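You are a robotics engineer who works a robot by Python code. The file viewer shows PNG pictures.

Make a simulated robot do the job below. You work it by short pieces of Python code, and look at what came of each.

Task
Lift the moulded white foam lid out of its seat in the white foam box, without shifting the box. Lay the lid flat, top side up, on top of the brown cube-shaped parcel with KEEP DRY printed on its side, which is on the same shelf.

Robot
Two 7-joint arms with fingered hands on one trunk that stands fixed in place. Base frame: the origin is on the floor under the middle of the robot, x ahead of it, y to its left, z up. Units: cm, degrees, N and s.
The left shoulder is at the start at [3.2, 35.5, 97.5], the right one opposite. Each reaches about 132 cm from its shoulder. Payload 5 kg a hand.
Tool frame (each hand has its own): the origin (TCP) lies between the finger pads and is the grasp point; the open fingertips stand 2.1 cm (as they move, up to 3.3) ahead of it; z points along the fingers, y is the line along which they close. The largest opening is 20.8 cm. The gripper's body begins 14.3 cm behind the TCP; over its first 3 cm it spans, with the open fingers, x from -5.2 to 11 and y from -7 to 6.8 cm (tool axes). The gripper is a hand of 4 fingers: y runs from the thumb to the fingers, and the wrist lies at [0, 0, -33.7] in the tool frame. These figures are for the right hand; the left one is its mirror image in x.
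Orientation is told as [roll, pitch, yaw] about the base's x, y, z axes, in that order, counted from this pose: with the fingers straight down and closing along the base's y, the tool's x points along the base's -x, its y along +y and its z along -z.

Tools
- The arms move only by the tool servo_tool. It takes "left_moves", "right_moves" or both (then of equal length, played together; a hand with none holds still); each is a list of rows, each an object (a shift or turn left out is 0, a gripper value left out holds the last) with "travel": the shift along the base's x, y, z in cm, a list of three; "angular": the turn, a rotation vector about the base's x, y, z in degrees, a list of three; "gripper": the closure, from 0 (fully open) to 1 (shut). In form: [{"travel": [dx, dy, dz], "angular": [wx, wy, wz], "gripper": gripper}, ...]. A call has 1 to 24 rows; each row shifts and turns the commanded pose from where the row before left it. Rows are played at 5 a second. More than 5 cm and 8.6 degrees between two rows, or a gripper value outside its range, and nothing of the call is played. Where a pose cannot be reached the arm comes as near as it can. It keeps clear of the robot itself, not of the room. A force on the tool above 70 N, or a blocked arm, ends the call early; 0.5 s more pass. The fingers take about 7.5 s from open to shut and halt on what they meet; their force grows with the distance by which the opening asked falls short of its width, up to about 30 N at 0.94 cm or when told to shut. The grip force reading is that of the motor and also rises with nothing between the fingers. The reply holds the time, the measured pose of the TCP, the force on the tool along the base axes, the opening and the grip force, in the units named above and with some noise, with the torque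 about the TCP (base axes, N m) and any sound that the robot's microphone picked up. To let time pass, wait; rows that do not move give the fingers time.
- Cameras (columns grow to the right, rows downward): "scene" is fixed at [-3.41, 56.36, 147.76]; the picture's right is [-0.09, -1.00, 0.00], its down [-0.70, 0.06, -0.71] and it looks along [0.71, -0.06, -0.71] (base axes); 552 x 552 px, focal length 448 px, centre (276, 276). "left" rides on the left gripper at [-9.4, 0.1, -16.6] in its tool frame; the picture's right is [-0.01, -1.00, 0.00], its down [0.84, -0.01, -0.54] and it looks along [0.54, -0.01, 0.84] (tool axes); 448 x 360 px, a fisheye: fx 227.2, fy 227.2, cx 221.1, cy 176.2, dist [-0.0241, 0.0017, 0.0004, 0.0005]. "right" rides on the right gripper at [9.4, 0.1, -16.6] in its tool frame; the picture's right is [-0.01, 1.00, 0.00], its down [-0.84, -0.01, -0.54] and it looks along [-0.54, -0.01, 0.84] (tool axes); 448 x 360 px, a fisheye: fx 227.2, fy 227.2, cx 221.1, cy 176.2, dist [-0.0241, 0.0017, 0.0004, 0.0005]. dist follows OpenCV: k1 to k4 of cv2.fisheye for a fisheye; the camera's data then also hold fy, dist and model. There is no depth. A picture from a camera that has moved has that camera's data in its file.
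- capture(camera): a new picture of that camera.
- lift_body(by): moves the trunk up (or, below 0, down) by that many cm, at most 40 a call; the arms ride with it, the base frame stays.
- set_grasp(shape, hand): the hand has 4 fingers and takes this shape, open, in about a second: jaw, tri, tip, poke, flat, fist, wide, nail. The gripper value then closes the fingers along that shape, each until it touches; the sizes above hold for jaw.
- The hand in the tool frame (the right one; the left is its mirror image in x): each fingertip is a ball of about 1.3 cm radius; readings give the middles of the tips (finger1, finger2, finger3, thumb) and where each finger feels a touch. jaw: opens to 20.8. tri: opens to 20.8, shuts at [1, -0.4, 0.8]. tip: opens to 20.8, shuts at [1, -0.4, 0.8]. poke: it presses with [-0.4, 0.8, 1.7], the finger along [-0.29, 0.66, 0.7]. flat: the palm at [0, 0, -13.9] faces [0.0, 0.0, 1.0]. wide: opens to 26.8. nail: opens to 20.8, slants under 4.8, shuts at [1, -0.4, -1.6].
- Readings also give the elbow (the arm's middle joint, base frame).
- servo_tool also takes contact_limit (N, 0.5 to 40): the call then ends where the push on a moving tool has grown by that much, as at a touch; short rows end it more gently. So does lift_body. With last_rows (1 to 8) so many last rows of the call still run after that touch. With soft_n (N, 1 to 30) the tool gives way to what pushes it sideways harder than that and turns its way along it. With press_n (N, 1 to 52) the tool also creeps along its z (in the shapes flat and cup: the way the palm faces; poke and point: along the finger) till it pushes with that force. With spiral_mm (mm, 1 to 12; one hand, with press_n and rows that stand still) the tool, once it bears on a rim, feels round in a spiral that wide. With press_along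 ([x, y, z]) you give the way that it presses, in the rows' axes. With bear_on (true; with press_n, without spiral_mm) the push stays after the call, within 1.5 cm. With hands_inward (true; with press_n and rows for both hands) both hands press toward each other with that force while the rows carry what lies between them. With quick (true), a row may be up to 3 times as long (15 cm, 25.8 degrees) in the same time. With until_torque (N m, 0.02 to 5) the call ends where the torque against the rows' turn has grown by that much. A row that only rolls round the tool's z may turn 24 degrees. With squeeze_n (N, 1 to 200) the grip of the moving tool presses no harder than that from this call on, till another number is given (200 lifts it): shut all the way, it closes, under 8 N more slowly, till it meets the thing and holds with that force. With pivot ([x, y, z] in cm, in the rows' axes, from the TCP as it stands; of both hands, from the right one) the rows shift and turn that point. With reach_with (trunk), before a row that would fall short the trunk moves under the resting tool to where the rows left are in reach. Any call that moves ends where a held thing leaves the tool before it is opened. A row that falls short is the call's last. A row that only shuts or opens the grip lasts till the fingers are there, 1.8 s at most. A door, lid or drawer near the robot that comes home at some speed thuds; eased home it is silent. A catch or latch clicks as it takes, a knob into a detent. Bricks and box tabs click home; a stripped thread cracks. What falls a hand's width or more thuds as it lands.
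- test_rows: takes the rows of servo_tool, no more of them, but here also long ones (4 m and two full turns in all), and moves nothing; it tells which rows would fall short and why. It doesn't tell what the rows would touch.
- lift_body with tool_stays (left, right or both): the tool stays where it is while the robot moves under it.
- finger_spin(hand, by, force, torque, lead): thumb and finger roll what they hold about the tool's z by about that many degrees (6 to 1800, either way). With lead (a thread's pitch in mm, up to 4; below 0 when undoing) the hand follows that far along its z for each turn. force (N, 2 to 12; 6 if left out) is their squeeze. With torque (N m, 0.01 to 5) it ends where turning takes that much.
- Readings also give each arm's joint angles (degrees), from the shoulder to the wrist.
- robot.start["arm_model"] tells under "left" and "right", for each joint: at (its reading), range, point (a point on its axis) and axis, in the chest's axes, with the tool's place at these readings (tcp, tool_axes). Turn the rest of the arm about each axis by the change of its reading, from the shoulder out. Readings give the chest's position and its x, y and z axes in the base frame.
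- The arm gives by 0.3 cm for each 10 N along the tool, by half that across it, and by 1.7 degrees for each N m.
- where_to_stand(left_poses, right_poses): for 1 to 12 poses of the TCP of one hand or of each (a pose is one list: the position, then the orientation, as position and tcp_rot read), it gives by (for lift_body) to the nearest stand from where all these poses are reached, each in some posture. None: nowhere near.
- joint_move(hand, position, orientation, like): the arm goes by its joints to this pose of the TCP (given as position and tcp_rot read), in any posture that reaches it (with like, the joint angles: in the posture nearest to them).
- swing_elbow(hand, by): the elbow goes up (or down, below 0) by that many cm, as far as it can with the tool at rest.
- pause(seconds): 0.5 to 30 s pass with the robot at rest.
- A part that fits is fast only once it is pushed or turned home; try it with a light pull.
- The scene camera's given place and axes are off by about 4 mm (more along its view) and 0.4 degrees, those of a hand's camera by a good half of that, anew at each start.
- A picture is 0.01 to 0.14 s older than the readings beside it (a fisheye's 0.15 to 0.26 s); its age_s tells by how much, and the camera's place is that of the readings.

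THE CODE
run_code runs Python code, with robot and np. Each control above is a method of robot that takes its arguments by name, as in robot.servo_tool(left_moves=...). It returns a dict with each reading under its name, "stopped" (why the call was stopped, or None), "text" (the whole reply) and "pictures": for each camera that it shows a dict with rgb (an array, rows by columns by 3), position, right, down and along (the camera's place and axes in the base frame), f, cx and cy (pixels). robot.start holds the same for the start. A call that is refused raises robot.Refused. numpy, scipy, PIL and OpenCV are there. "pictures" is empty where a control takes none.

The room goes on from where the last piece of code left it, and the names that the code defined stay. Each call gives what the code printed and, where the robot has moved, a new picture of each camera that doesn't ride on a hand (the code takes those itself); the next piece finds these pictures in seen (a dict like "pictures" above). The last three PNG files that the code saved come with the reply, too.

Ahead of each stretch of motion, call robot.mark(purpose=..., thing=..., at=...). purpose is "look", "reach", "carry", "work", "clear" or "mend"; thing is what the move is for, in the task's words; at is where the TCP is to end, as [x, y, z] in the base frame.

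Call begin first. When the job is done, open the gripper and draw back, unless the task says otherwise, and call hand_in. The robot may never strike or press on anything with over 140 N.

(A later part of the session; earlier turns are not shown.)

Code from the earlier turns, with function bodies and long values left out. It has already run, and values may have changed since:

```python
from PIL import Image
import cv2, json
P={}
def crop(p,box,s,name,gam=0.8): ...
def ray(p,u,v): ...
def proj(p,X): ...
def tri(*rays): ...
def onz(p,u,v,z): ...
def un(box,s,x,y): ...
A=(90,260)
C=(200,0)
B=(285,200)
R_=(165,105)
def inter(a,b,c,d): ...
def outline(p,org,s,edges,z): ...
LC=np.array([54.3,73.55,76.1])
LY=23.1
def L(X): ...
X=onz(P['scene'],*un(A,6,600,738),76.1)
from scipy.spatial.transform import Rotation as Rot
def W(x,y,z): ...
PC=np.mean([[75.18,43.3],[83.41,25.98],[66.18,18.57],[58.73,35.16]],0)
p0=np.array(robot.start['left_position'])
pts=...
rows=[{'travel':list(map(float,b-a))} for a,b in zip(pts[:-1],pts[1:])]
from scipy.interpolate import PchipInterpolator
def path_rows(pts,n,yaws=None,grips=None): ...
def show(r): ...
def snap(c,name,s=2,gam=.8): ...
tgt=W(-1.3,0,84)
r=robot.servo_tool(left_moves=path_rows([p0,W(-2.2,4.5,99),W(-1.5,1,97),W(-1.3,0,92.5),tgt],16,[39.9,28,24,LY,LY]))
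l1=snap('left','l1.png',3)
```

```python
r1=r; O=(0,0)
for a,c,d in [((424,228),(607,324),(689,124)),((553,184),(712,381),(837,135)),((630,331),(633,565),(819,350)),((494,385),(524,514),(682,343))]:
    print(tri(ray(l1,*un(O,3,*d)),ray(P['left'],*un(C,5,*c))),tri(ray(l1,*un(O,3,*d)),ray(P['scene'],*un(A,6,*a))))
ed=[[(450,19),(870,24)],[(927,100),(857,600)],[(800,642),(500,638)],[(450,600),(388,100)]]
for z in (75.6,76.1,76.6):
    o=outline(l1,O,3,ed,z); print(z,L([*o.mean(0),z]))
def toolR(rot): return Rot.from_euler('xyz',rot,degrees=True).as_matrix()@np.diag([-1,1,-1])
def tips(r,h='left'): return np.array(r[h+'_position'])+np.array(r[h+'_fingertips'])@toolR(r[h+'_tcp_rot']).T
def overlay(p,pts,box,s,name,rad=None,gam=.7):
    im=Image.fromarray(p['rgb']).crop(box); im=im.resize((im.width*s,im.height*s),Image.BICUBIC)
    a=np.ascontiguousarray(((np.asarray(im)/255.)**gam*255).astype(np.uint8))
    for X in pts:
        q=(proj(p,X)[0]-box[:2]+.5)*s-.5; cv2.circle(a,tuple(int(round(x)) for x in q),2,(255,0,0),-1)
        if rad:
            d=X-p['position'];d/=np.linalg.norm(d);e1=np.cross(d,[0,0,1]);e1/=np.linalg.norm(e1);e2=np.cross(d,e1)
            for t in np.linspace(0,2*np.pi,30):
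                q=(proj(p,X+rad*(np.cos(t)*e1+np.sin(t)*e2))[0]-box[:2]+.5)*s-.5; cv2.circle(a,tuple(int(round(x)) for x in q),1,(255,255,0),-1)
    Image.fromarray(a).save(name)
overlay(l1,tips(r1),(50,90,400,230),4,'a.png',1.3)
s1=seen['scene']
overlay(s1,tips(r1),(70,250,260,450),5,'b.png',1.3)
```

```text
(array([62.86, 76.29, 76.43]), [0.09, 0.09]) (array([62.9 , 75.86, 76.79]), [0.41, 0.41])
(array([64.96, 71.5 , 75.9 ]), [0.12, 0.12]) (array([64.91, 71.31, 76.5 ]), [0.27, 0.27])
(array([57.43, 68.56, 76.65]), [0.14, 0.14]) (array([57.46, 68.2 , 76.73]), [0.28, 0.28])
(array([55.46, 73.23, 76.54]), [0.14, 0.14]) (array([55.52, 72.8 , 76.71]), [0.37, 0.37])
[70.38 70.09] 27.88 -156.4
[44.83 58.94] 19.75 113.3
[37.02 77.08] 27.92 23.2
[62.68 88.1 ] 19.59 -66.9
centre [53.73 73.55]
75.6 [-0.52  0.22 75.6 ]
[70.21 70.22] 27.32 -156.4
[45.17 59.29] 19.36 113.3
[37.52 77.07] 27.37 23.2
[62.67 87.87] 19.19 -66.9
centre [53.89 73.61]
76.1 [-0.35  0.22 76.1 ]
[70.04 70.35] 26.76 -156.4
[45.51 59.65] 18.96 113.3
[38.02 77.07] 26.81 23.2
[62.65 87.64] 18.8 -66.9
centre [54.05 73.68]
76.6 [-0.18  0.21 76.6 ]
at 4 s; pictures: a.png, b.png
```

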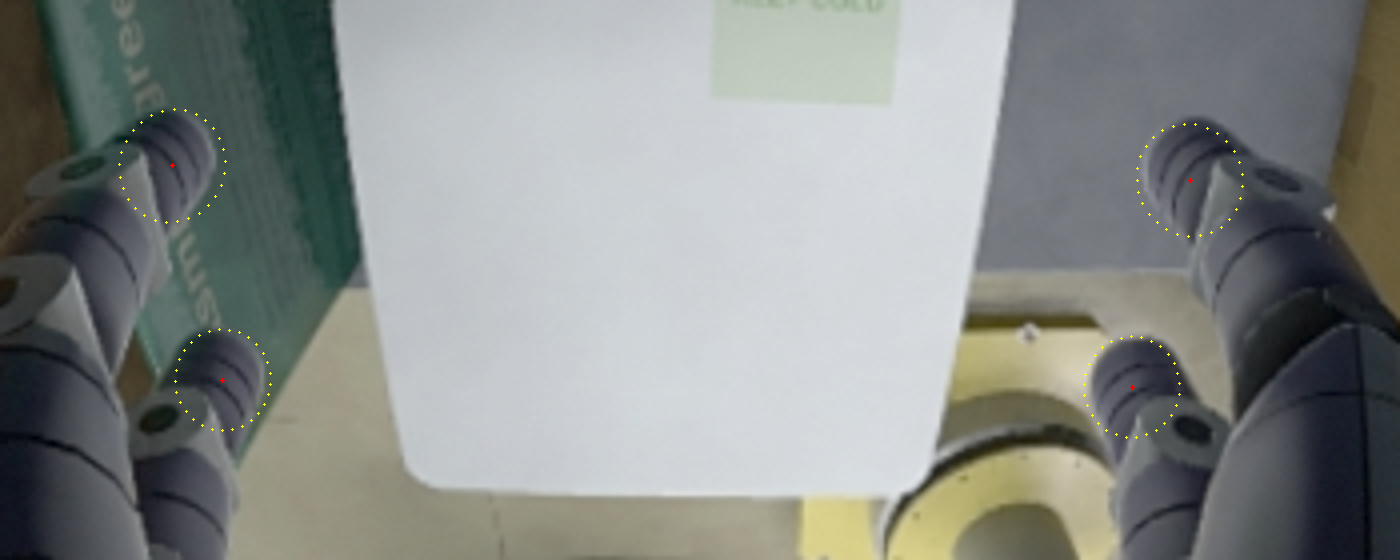

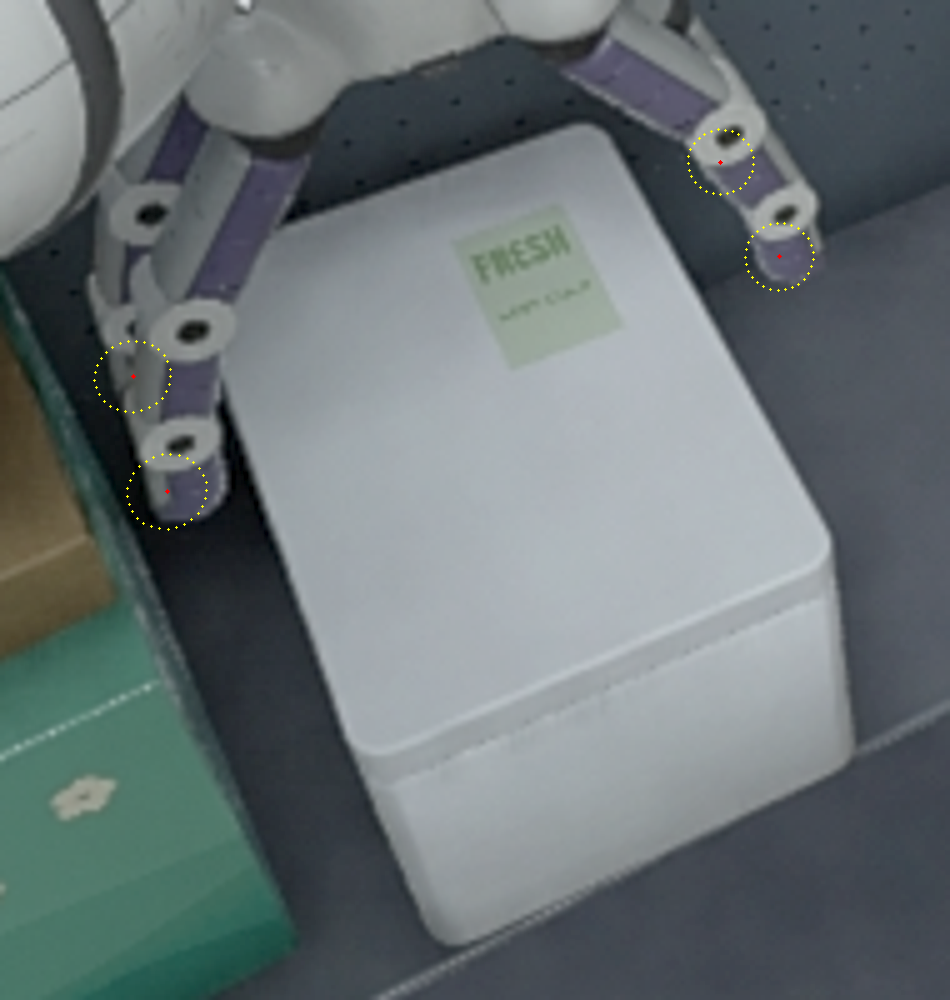

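```python
Rt=toolR(r1['left_tcp_rot']); t=np.array(r1['left_position'])
def ontoolx(p,u,v,x):
    o,d=ray(p,u,v); o=Rt.T@(o-t); d=Rt.T@d; return o+d*(x-o[0])/d[0]
for n,q in [('dist +y',(266,587)),('dist -y',(1045,592))]: print(n,ontoolx(l1,*un(O,3,*q),2.9-1.2))
for n,q in [('dist +y',(212,398)),('mid +y',(143,492)),('dist -y',(1108,405))]: print(n,ontoolx(l1,*un(O,3,*q),-2.9-1.2))
for n,q in [('dist +y',(181,444)),('mid +y',(194,330)),('dist -y',(786,213)),('mid -y',(729,136))]: print(n,ontoolx(s1,*un((70,250),5,*q),2.9+1.2))
for q in [(145,115),(205,385),(260,540)]: print('green',L(onz(l1,*un(O,3,*q),81)))
for q in [(62,120),(115,470)]: print('brown',L(onz(l1,*un(O,3,*q),85.5)))
print('green bottom',L(onz(l1,*un(O,3,418,470),61.7)))
```

```text
dist +y [ 1.7  11.55 -2.77]
dist -y [  1.7  -11.49  -2.6 ]
dist +y [-4.1  11.87 -2.22]
mid +y [-4.1  10.3  -7.28]
dist -y [ -4.1  -12.06  -2.  ]
dist +y [ 4.1  10.6  -2.59]
mid +y [ 4.1   8.85 -7.59]
dist -y [  4.1  -11.8   -2.68]
mid -y [  4.1  -10.01  -7.58]
green [11.71 17.37 81.  ]
green [ 1.45 16.34 81.  ]
green [-5.2  15.75 81.  ]
brown [11.82 16.95 85.5 ]
brown [ 0.44 17.7  85.5 ]
green bottom [-12.34  16.18  61.7 ]
at 4 s; pictures: none, as the robot has not moved
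```

```python
tgt=W(-1.0,0.2,76.6)
robot.mark(purpose='reach',thing='white foam lid',at=[float(x) for x in tgt])
cur=np.array(r1['left_position'])
r=robot.servo_tool(left_moves=path_rows([cur,W(-1.0,0.2,80),tgt],10,[23.4,23.25,23.25]),contact_limit=5)
show(r); print(L(r['left_position'])); r2=r
l2=snap('left','l2.png',3)
s2=robot.capture(camera='scene')['pictures']['scene']; crop(s2,(70,250,260,450),5,'b.png',.7)
```

```text
{'stopped': None, 'time_s': 7.3, 'left_position': [53.35, 73.31, 76.76], 'left_tcp_rot': [0.0, 0.1, 23.4], 'left_ft_force': [0.6, 0.0, 0.3], 'left_wrist_torque': [0.0, 0.03, -0.01], 'left_grip_width': 20.82, 'left_finger_force': 0.1, 'left_shape': 'jaw', 'left_fingertips': [[-2.93, 11.63, 0.82], [2.96, 11.72, 0.75], [2.93, -11.72, 0.83], [-2.86, -11.7, 0.8]], 'left_joint angles': [0.7, 110.7, 0.2, 107.3, -70.5, 82.4, -50.3], 'left_elbow': [7.54, 83.38, 115.69], "left joints allow a turn about the tool's z of": [120.0, -250.0]}
[-0.97  0.15 76.76]
at 7 s; pictures: scene, l2.png, b.png
```

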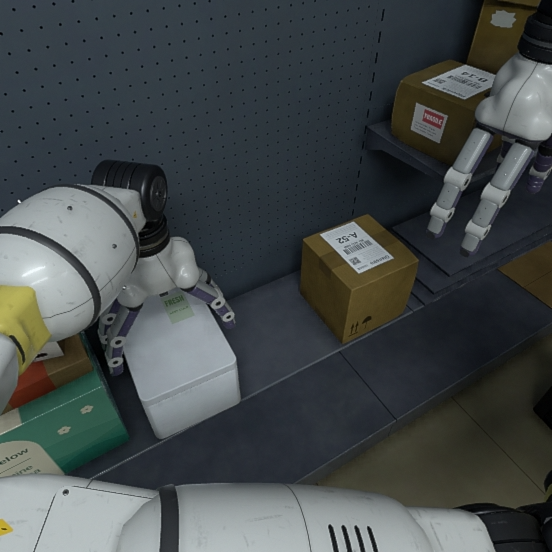

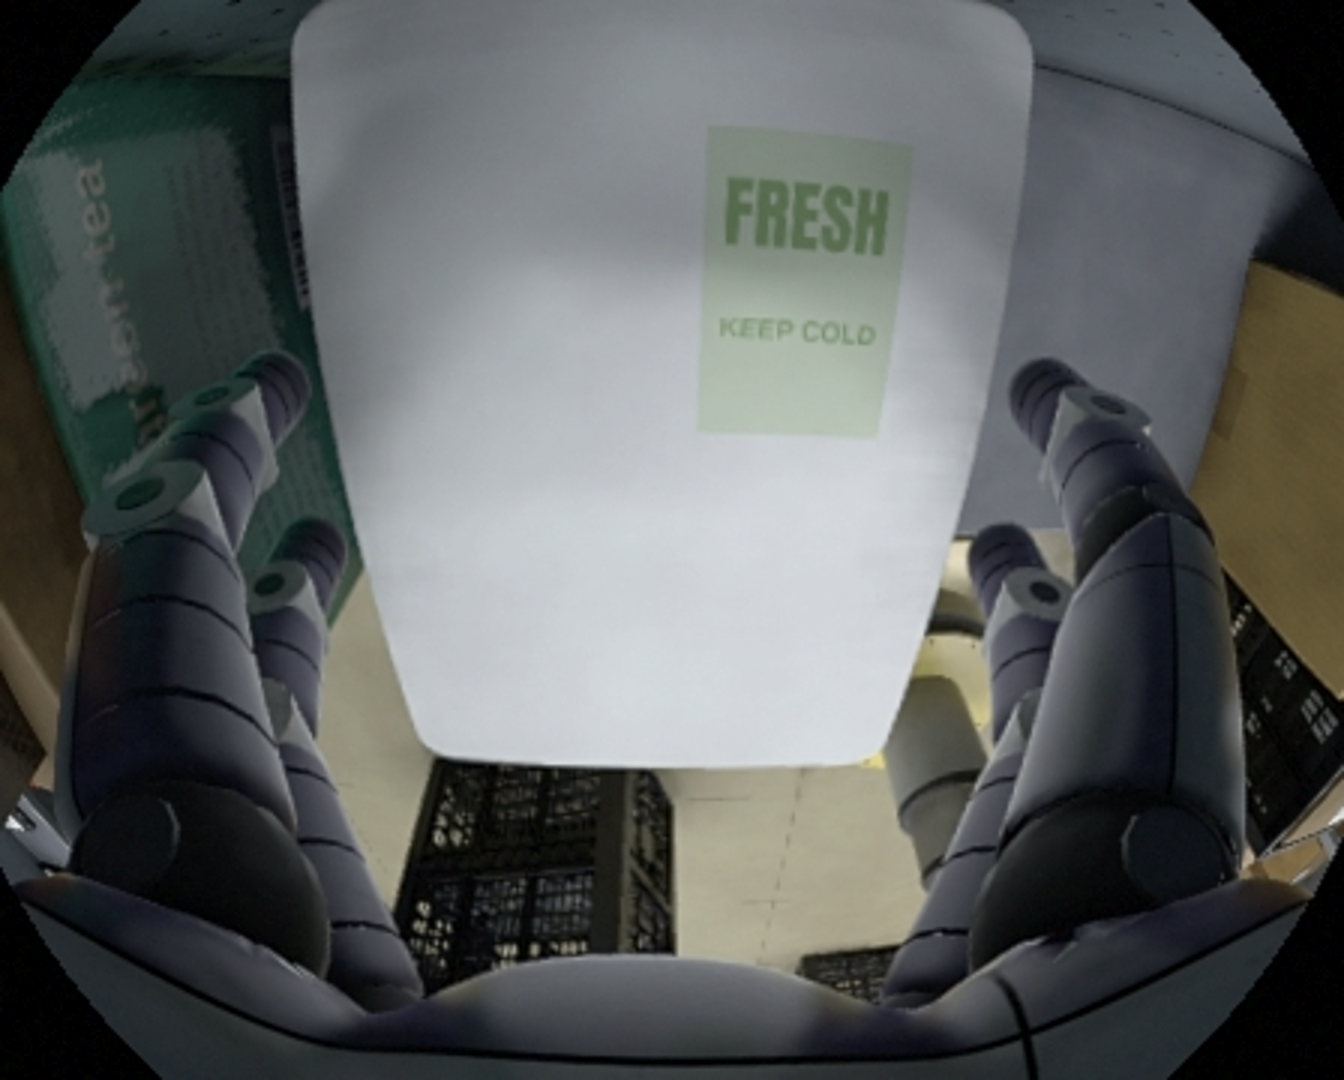

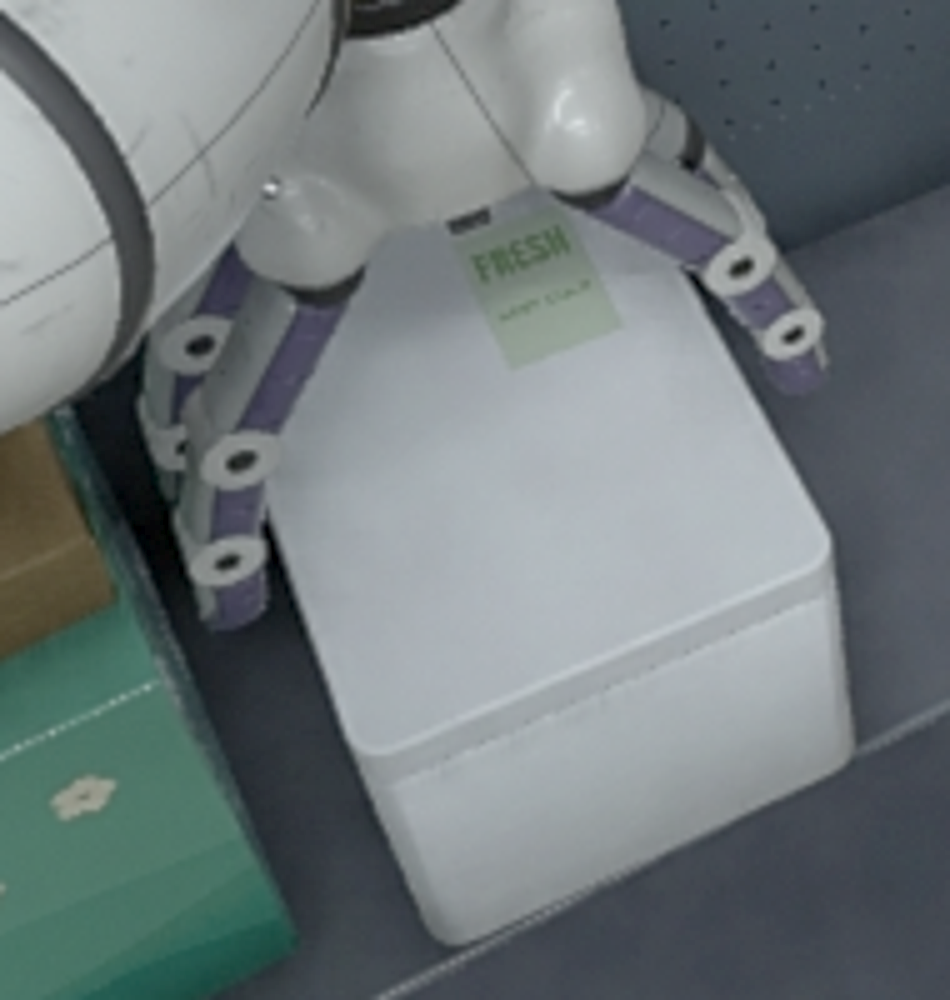

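```python
def edges(p,rows_,lr,rr):
    g=p['rgb'].astype(float).mean(2); out=[[],[]]
    for v in rows_:
        for k,(a,b) in enumerate((lr,rr)):
            d=np.diff(g[v,a:b])*(1 if k==0 else -1); i=int(np.argmax(d))
            if i<2 or i>len(d)-3: continue
            w=np.clip(d[i-1:i+2],0,None); out[k].append((a+i+.5+(w@[-1,0,1])/w.sum(),v))
    return out
e1=edges(l1,range(40,150,4),(124,148),(288,318)); e2=edges(l2,range(40,112,3),(92,112),(325,352))
e2b=edges(l2,range(140,170,3),(105,125),(312,334)); e2=[e2[0]+e2b[0],e2[1]+e2b[1]]
for z in (75.8,76.1,76.4,76.7,77):
    s=[]
    for p,e in ((l1,e1),(l2,e2)):
        f=[]
        for k in (0,1):
            Q=np.array([L(onz(p,u,v,z)) for u,v in e[k]]); f.append(np.polyfit(Q[:,0]-4,Q[:,1],1))
        s+= [f[0][1]-f[1][1],(f[0][1]+f[1][1])/2,np.degrees(f[0][0]),np.degrees(f[1][0])]
    print(z,np.array(s))
for d,e in [((689,124),(708,125)),((837,135),(914,146)),((819,350),(877,439)),((682,343),(696,432))]:
    print(tri(ray(l1,*un(O,3,*d)),ray(l2,*un(O,3,*e))))
```

```text
75.8 [19.38  0.3  -0.03 -0.05 19.7   0.48  0.03 -0.18]
76.1 [19.15  0.3  -0.03 -0.05 19.37  0.48  0.03 -0.18]
76.4 [18.91  0.29 -0.03 -0.05 19.03  0.47  0.03 -0.18]
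76.7 [18.68  0.29 -0.03 -0.05 18.69  0.47  0.03 -0.18]
77 [18.44  0.29 -0.03 -0.05 18.35  0.47  0.03 -0.18]
(array([63.07, 76.16, 71.01]), [0.06, 0.06])
(array([64.97, 71.36, 75.46]), [0.06, 0.06])
(array([57.15, 68.15, 75.78]), [0.04, 0.04])
(array([55.2 , 73.11, 76.07]), [0.07, 0.07])
at 7 s; pictures: none, as the robot has not moved
```

```python
d=W(0,0.18,-0.2)-W(0,0,0)
robot.mark(purpose='reach',thing='white foam lid',at=[float(x) for x in np.array(r2['left_position'])+d])
r=robot.servo_tool(left_moves=[{'travel':[float(x) for x in d],'gripper':0.03},{'gripper':1.0}],squeeze_n=10)
print(r['text']); print(L(r['left_position'])); r3=r
l3=snap('left','l3.png',3)
s3=robot.capture(camera='scene')['pictures']['scene']; crop(s3,(70,250,260,450),5,'b.png',.7)
```

```text
time_s: 9.2
left_position: [53.24, 73.31, 76.48]
left_tcp_rot: [-0.1, 0.0, 23.3]
left_ft_force: [-0.2, -0.5, 0.1]
left_wrist_torque: [0.01, -0.07, -0.01]
left_grip_width: 18.47
left_finger_force: 9.0
left_shape: jaw
left_fingertips: [[-2.86, 10.27, 0.87], [2.93, 10.36, 0.86], [2.89, -10.53, 0.79], [-2.88, -10.59, 0.84]]
left_touch: [[-2.9, 9.38, 0.94], [2.97, 9.38, 0.91], [2.95, -9.42, 0.82], [-3.0, -9.5, 0.5]]
left_joint angles: [1.2, 110.4, -0.3, 107.5, -70.9, 82.3, -50.4]
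left_elbow: [7.17, 83.16, 115.33]
right_position: [54.84, 15.72, 103.61]
right_tcp_rot: [0.1, 0.0, 39.9]
right_ft_force: [0.6, -0.8, 0.3]
right_wrist_torque: [-0.01, 0.01, 0.04]
right_grip_width: 20.78
right_finger_force: 0.1
right_shape: jaw
right_fingertips: [[2.95, 11.57, 0.95], [-2.9, 11.58, 0.96], [-2.88, -11.61, 0.95], [2.85, -11.76, 0.79]]
right_joint angles: [120.3, -4.2, -76.7, 73.7, -65.4, 107.1, 134.9]
right_elbow: [47.64, -28.17, 121.55]
left joints allow a turn about the tool's z of: [120.0, -250.0]
trunk travel left (down, up): [-35.4, 26.7]
chest position: [1.17, 0.09, 97.56]
chest axes: [[0.999, 0.0, -0.0458], [0.0, 1.0, 0.0], [0.0458, 0.0, 0.999]]
[-1.07  0.2  76.48]
at 9 s; pictures: scene, l3.png, b.png
```

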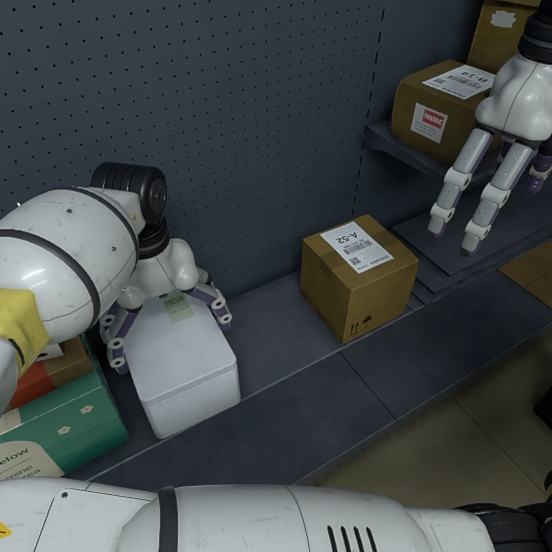

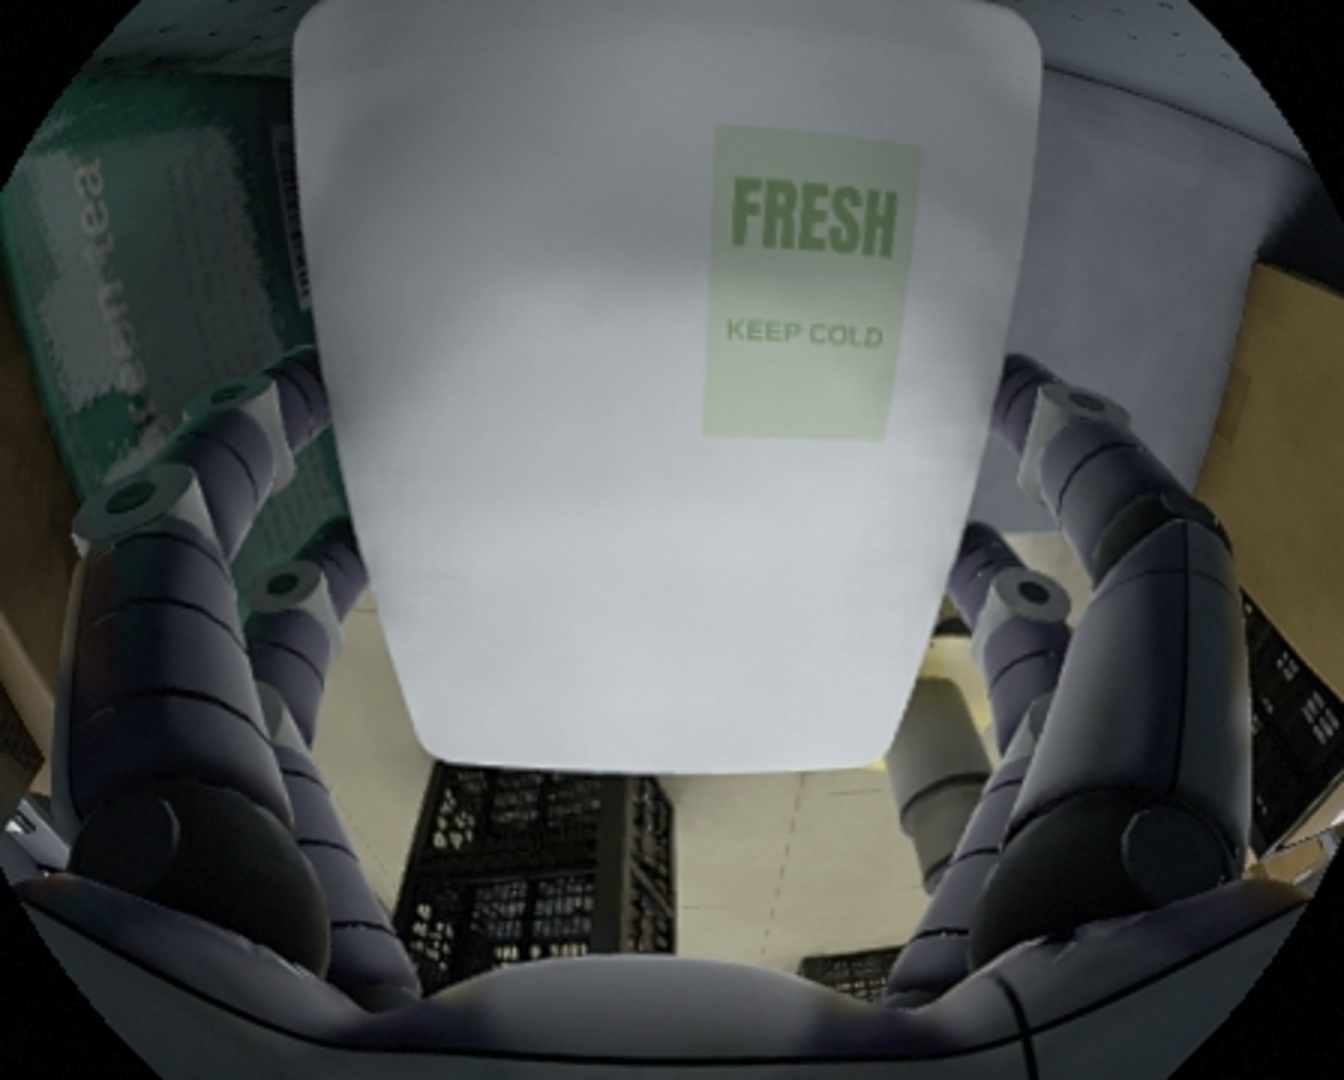

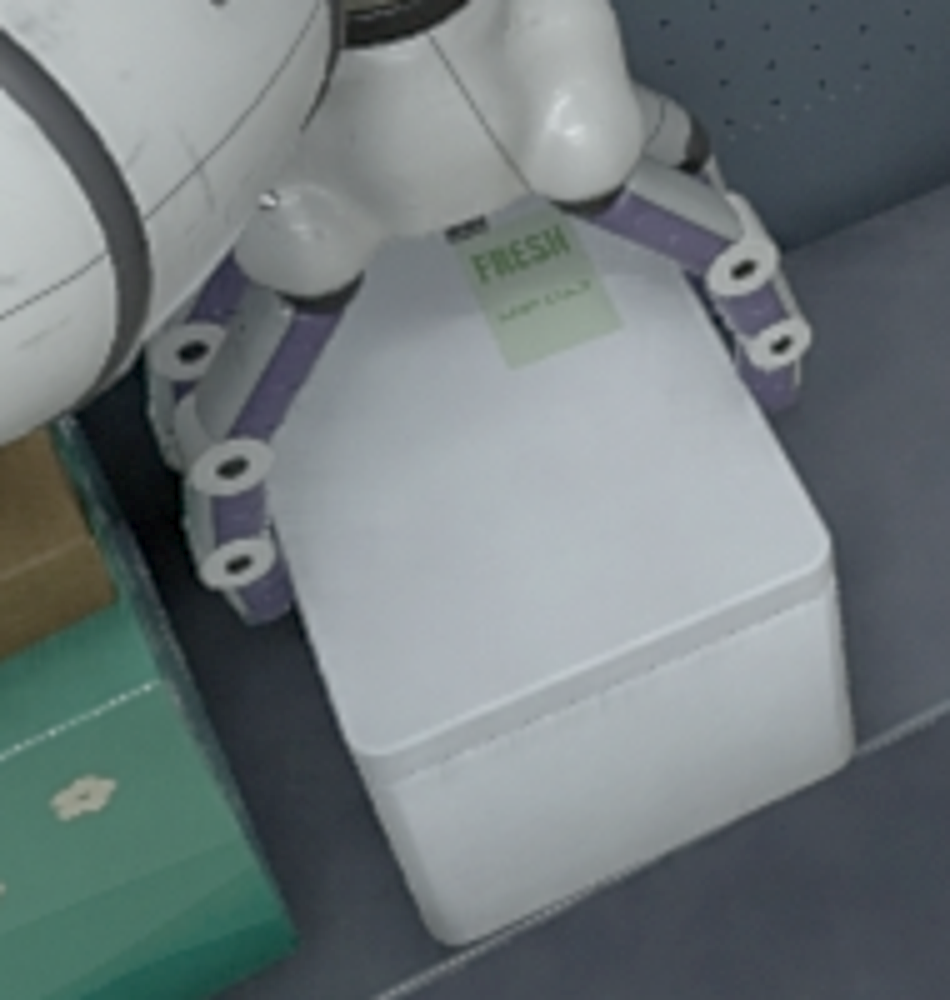

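```python
robot.mark(purpose='work',thing='white foam lid',at=[float(x) for x in np.array(r3['left_position'])+[0,0,1.2]])
r=robot.servo_tool(left_moves=[{'travel':[0,0,z]} for z in (.15,.25,.3,.3,.2)],contact_limit=8)
show(r); r4=r
l4=snap('left','l3.png',2)
s4=robot.capture(camera='scene')['pictures']['scene']; crop(s4,(70,250,260,450),5,'b.png',.7)
```

```text
{'stopped': None, 'time_s': 10.6, 'left_position': [53.31, 73.52, 77.66], 'left_tcp_rot': [0.0, -0.1, 23.3], 'left_ft_force': [-0.7, 0.4, -0.1], 'left_wrist_torque': [-0.06, 0.01, 0.01], 'left_grip_width': 18.46, 'left_finger_force': 10.2, 'left_shape': 'jaw', 'left_fingertips': [[-2.86, 10.27, 0.87], [2.93, 10.36, 0.86], [2.89, -10.53, 0.79], [-2.88, -10.59, 0.84]], 'left_touch': [[-2.85, 9.3, 0.9], [2.97, 9.35, 0.88], [2.94, -9.43, 0.85], [-3.06, -9.49, 0.55]], 'left_joint angles': [1.5, 111.0, 0.2, 106.9, -70.1, 83.1, -50.8], 'left_elbow': [7.16, 83.01, 115.6], "left joints allow a turn about the tool's z of": [120.0, -250.0]}
at 11 s; pictures: scene, l3.png, b.png
```

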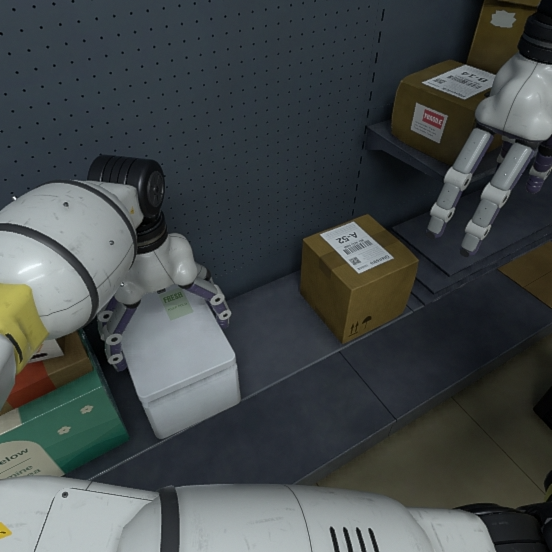

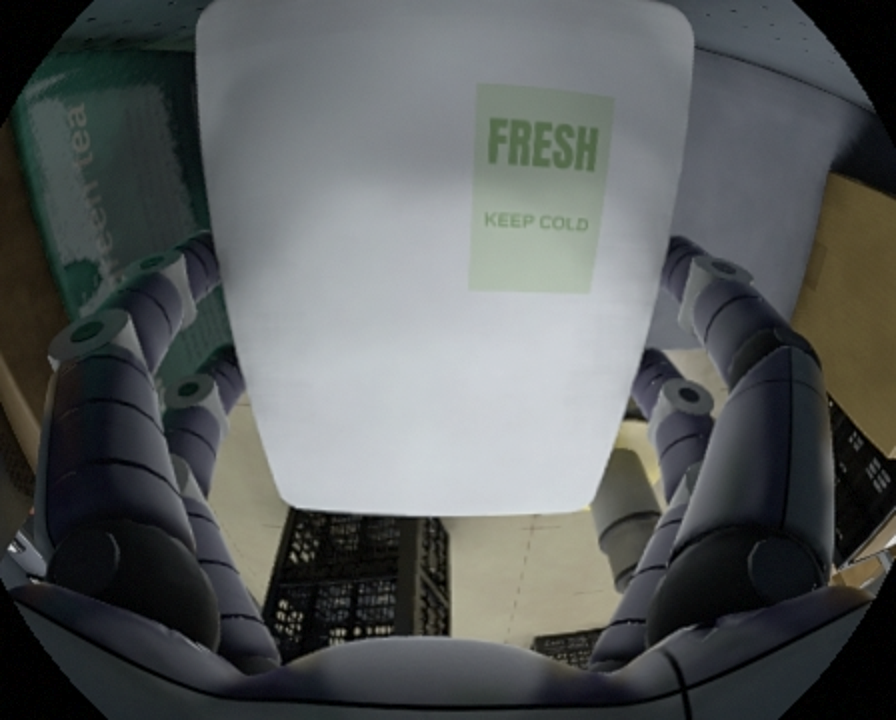

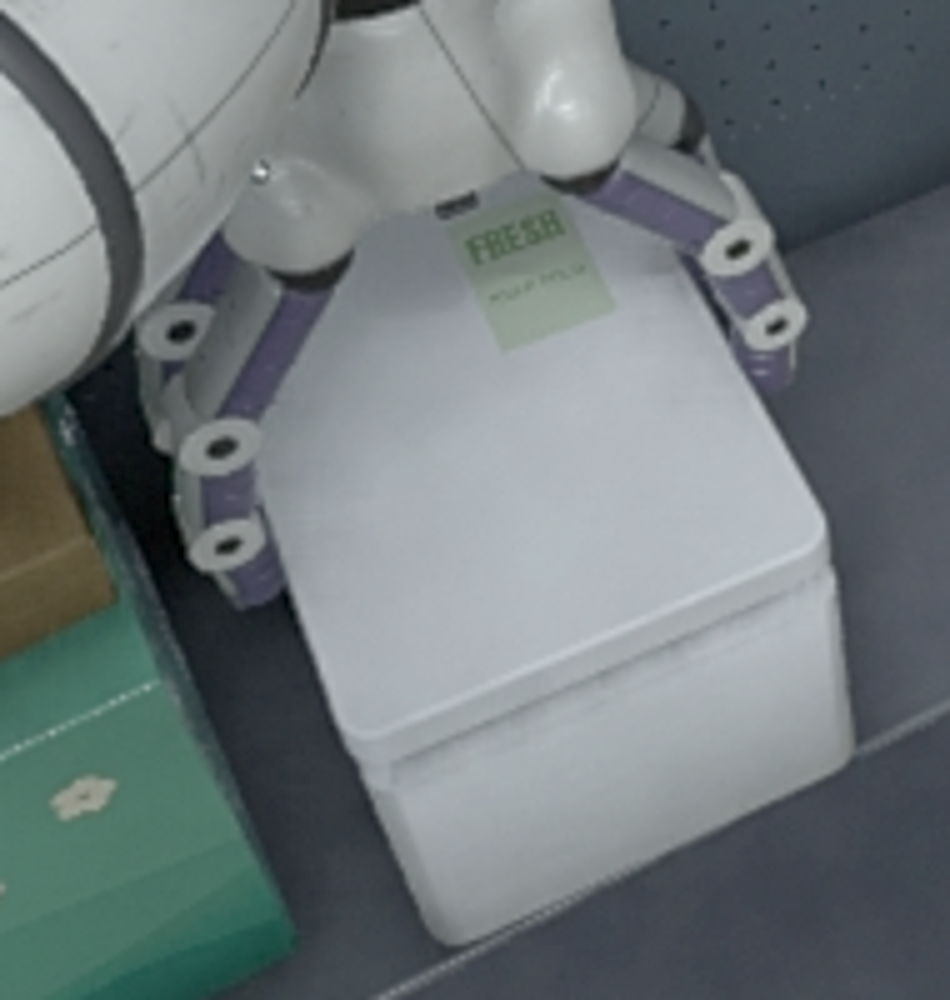

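```python
nW=np.array([np.cos(np.radians(25.6)),np.sin(np.radians(25.6)),0]); dW=nW@[63.3,87.5,0]; print(dW)
def onplane(p,u,v,n,dd):
    o,d=ray(p,u,v); return o+d*(dd-n@o)/(n@d)
X=onplane(P['scene'],366,127,nW,dW); print('upper shelf at wall',X,L(X))
X2=onz(P['scene'],440,166,X[2]); print(X2,L(X2))
X3=onz(P['right'],160,207,X[2]); print(X3,L(X3))
for z in (80.2,80.6):
    Q=np.array([onz(P['right'],*un(R_,7,*c),z) for c in [(628,889),(105,795),(217,325),(808,465)]]); print(z,Q,Q.mean(0))
    Q=np.array([onz(P['scene'],*un(B,6,*c),z) for c in [(108,236),(499,82),(803,364),(401,541)]]); print(z,Q,Q.mean(0))
print(tri(ray(l1,*un(O,3,1279,615)),ray(P['right'],*un(R_,7,808,465))))
o=outline(l3,O,3,[[(330,-8),(1000,0)],[(1040,90),(897,720)],[(850,767),(470,761)],[(415,720),(293,70)]],76.6); print(o.mean(0)-r3['left_position'][:2])
```

```text
94.89350194161716
upper shelf at wall [92.2  27.19 98.91] [ 16.67 -57.51  98.91]
[74.21 15.95 98.91] [ -4.28 -60.79  98.91]
[66.49 15.4  98.91] [-11.6  -58.27  98.91]
80.2 [[75.   43.2  80.2 ]
 [83.07 25.82 80.2 ]
 [65.94 18.42 80.2 ]
 [58.49 34.82 80.2 ]] [70.63 30.56 80.2 ]
80.2 [[75.66 43.32 80.2 ]
 [84.03 25.94 80.2 ]
 [66.22 18.71 80.2 ]
 [58.66 35.32 80.2 ]] [71.14 30.82 80.2 ]
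80.6 [[74.73 42.87 80.6 ]
 [82.72 25.66 80.6 ]
 [65.75 18.33 80.6 ]
 [58.38 34.57 80.6 ]] [70.4  30.36 80.6 ]
80.6 [[75.19 43.4  80.6 ]
 [83.52 26.12 80.6 ]
 [65.81 18.94 80.6 ]
 [58.29 35.44 80.6 ]] [70.7  30.97 80.6 ]
(array([58.91, 35.07, 79.78]), [0.29, 0.29])
[70.18 70.65] 26.84 -157.4
[45.4  60.33] 18.45 112.7
[38.27 77.35] 26.65 23.3
[62.74 87.9 ] 18.78 -66.7
centre [54.15 74.06]
[0.91 0.75]
at 11 s; pictures: none, as the robot has not moved
```

```python
crop(P['scene'],(340,40,530,260),5,'a.png',0.5)
crop(P['right'],(60,150,220,330),6,'b.png',0.5)
crop(l1,(360,40,448,290),4,'c.png',0.5)
```

```text
at 11 s; pictures: a.png, b.png, c.png
```

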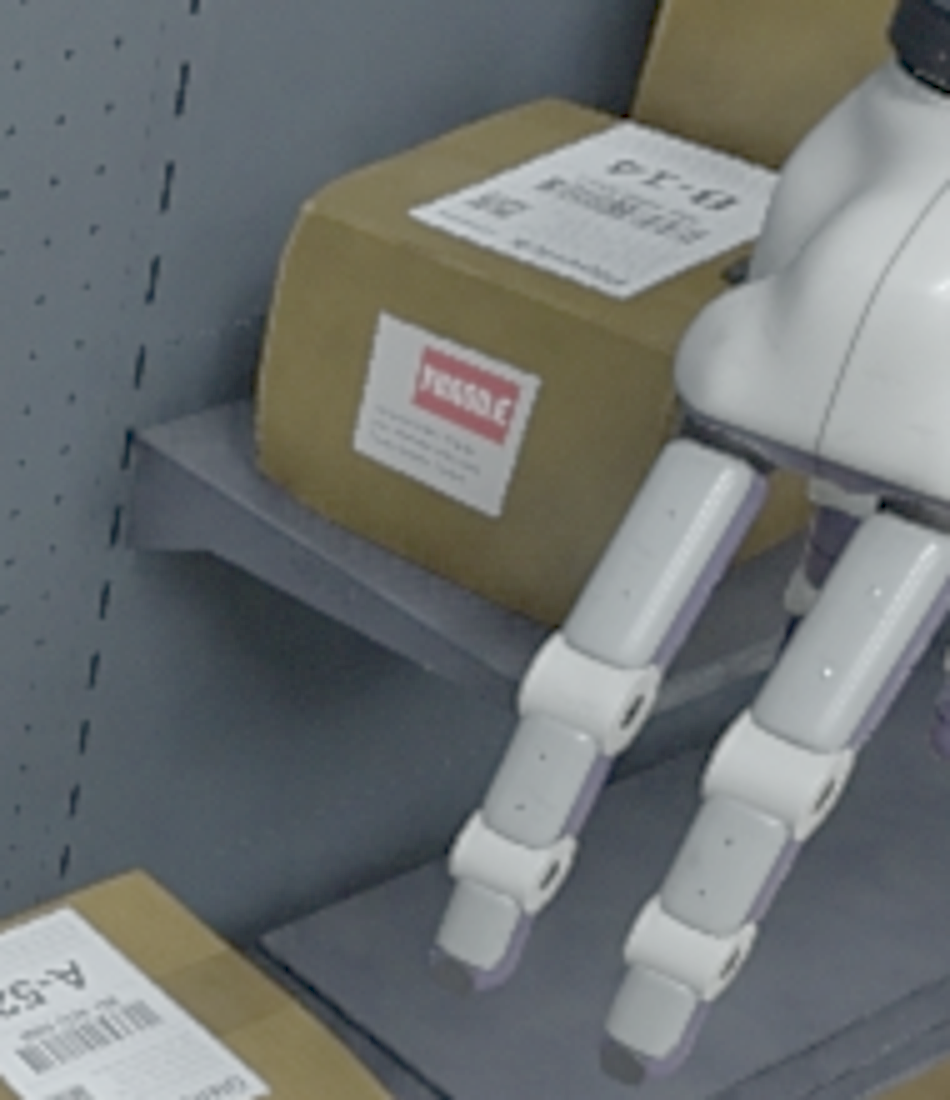

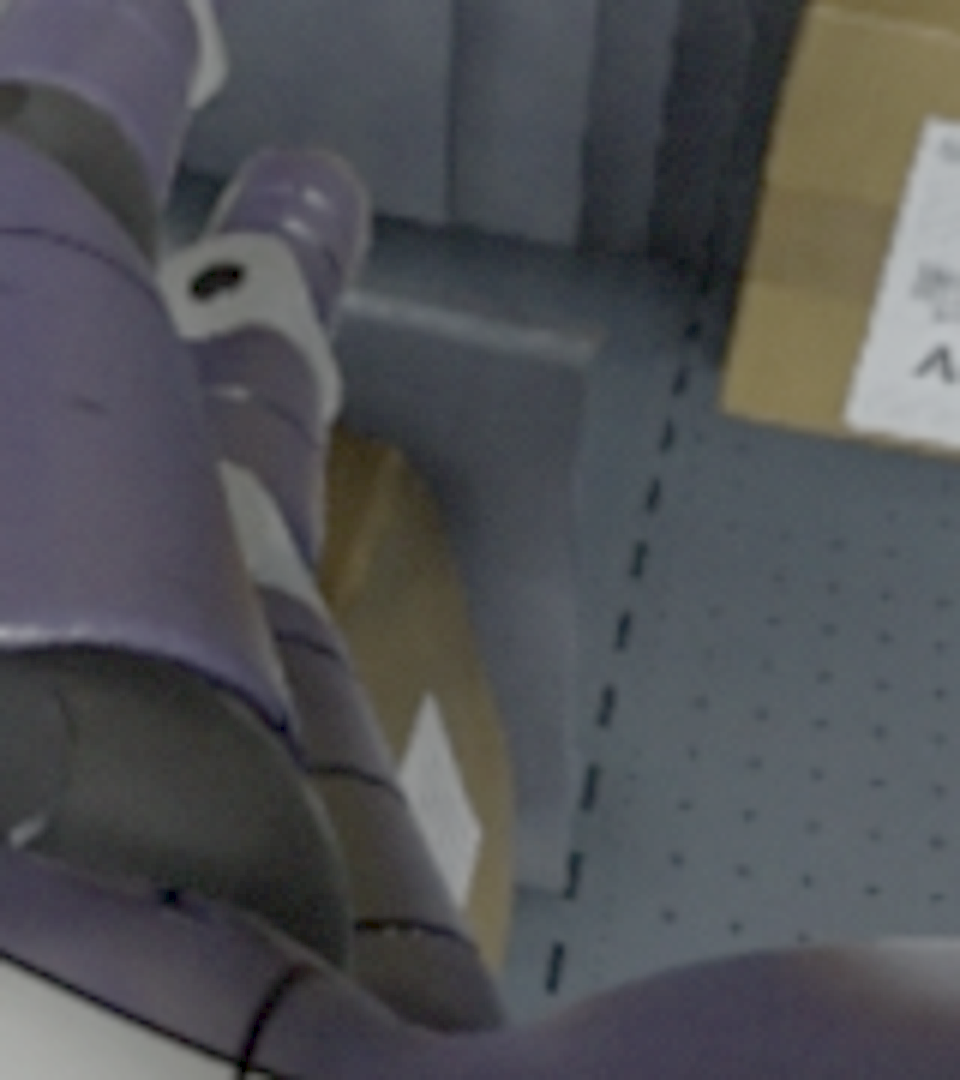

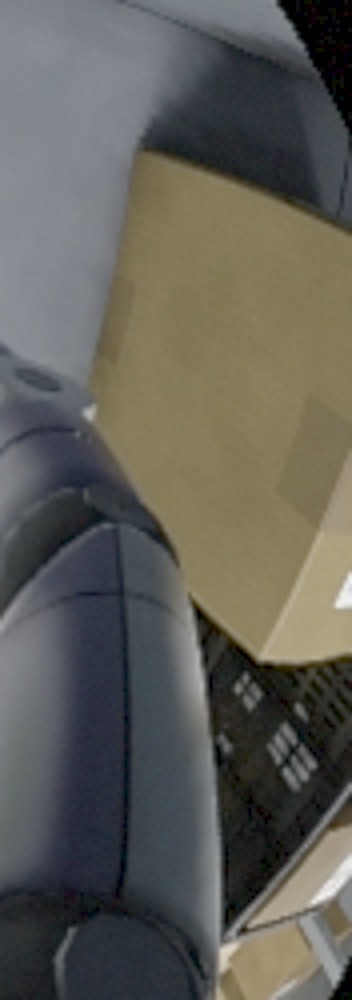

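```python
PC=np.array([70.7,30.75]); PY=25.2
def S(X):
    a=np.radians(PY); d=np.array(X[:2])-PC
    return np.array([d[0]*np.cos(a)+d[1]*np.sin(a),-d[0]*np.sin(a)+d[1]*np.cos(a),X[2]])
def SW(x,y,z):
    a=np.radians(PY); return np.array([PC[0]+x*np.cos(a)-y*np.sin(a),PC[1]+x*np.sin(a)+y*np.cos(a),z])
a_=(340,40);b_=(60,150)
X,e=tri(ray(P['scene'],*un(a_,5,136,433)),ray(P['right'],*un(b_,6,568,895))); print(X,e,S(X))
print(S(onz(P['scene'],*un(a_,5,515,675),X[2])),S(onz(P['right'],*un(b_,6,586,362),X[2])))
for a,b in [((500,519),(430,692)),((353,448),(482,835))]:
    X,e=tri(ray(P['scene'],*un(a_,5,*a)),ray(P['right'],*un(b_,6,*b))); print(e,S(X))
print('tcp',S(r4['left_position']),'right',S(r4['right_position']),[S(x) for x in tips(r4,'right')])
```

```text
[91.74 27.14 99.01] [0.28, 0.28] [ 17.5  -12.23  99.01]
[ -5.86 -12.85  99.01] [ -9.84 -12.4   99.01]
[0.15, 0.15] [ -1.32 -15.17 102.86]
[0.23, 0.23] [  6.22 -14.19 102.77]
tcp [ 2.48 46.1  77.66] right [-20.75  -6.84 103.6 ] [array([-26.54,   3.61, 102.67]), array([-20.88,   5.1 , 102.66]), array([-15.01, -17.34, 102.63]), array([-20.52, -18.93, 102.79])]
at 11 s; pictures: none, as the robot has not moved
```

```python
cur=np.array(r4['left_position']); tgt=SW(-0.9,1.0,86.3)
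robot.mark(purpose='carry',thing='white foam lid',at=[float(x) for x in tgt])
rows=path_rows([cur,cur+[0,0,2],cur+[0,0,4],SW(1.5,43.5,86),SW(0,33,88.2),SW(-0.9,12,88),tgt],24,[23.3,23.3,23.3,23.5,24.2,PY,PY])
print(np.array([x['travel'] for x in rows]))
r=robot.servo_tool(left_moves=rows)
show(r); r5=r; print(S(r['left_position']))
l5=snap('left','l3.png',2); rr5=snap('right','c.png',2,.6)
s5=robot.capture(camera='scene')['pictures']['scene']; crop(s5,(250,100,480,370),4,'b.png',.7)
```

```text
[[ 0.    0.    0.74]
 [ 0.    0.    1.11]
 [ 0.    0.    1.48]
 [ 0.01 -0.19  1.71]
 [ 0.08 -1.12  1.97]
 [ 0.15 -1.61  1.4 ]
 [ 0.41 -1.96  0.8 ]
 [ 0.76 -2.52  0.68]
 [ 0.98 -2.84  0.47]
 [ 1.   -2.83  0.17]
 [ 1.   -2.74 -0.  ]
 [ 1.09 -2.77 -0.01]
 [ 1.14 -2.76 -0.02]
 [ 1.17 -2.72 -0.03]
 [ 1.17 -2.65 -0.03]
 [ 1.14 -2.54 -0.04]
 [ 1.08 -2.41 -0.05]
 [ 1.01 -2.24 -0.11]
 [ 0.94 -2.04 -0.26]
 [ 0.85 -1.82 -0.33]
 [ 0.75 -1.57 -0.34]
 [ 0.62 -1.29 -0.3 ]
 [ 0.48 -0.99 -0.23]
 [ 0.32 -0.66 -0.15]]
{'stopped': None, 'time_s': 15.8, 'left_position': [69.25, 31.18, 86.23], 'left_tcp_rot': [0.1, -0.1, 24.6], 'left_ft_force': [-0.4, 0.5, -0.1], 'left_wrist_torque': [-0.02, -0.01, -0.01], 'left_grip_width': 18.48, 'left_finger_force': 10.3, 'left_shape': 'jaw', 'left_fingertips': [[-2.86, 10.27, 0.87], [2.93, 10.36, 0.86], [2.85, -10.54, 0.88], [-2.93, -10.66, 0.89]], 'left_touch': [[-2.83, 9.35, 0.96], [3.04, 9.23, 0.93], [2.91, -9.43, 0.9], [-2.98, -9.52, 0.42]], 'left_joint angles': [-43.0, 143.5, 53.5, 98.1, -56.6, 80.3, -18.0], 'left_elbow': [35.19, 63.58, 126.02], "left joints allow a turn about the tool's z of": [160.0, -190.0]}
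[-1.13  1.01 86.23]
at 16 s; pictures: scene, l3.png, c.png, b.png
```

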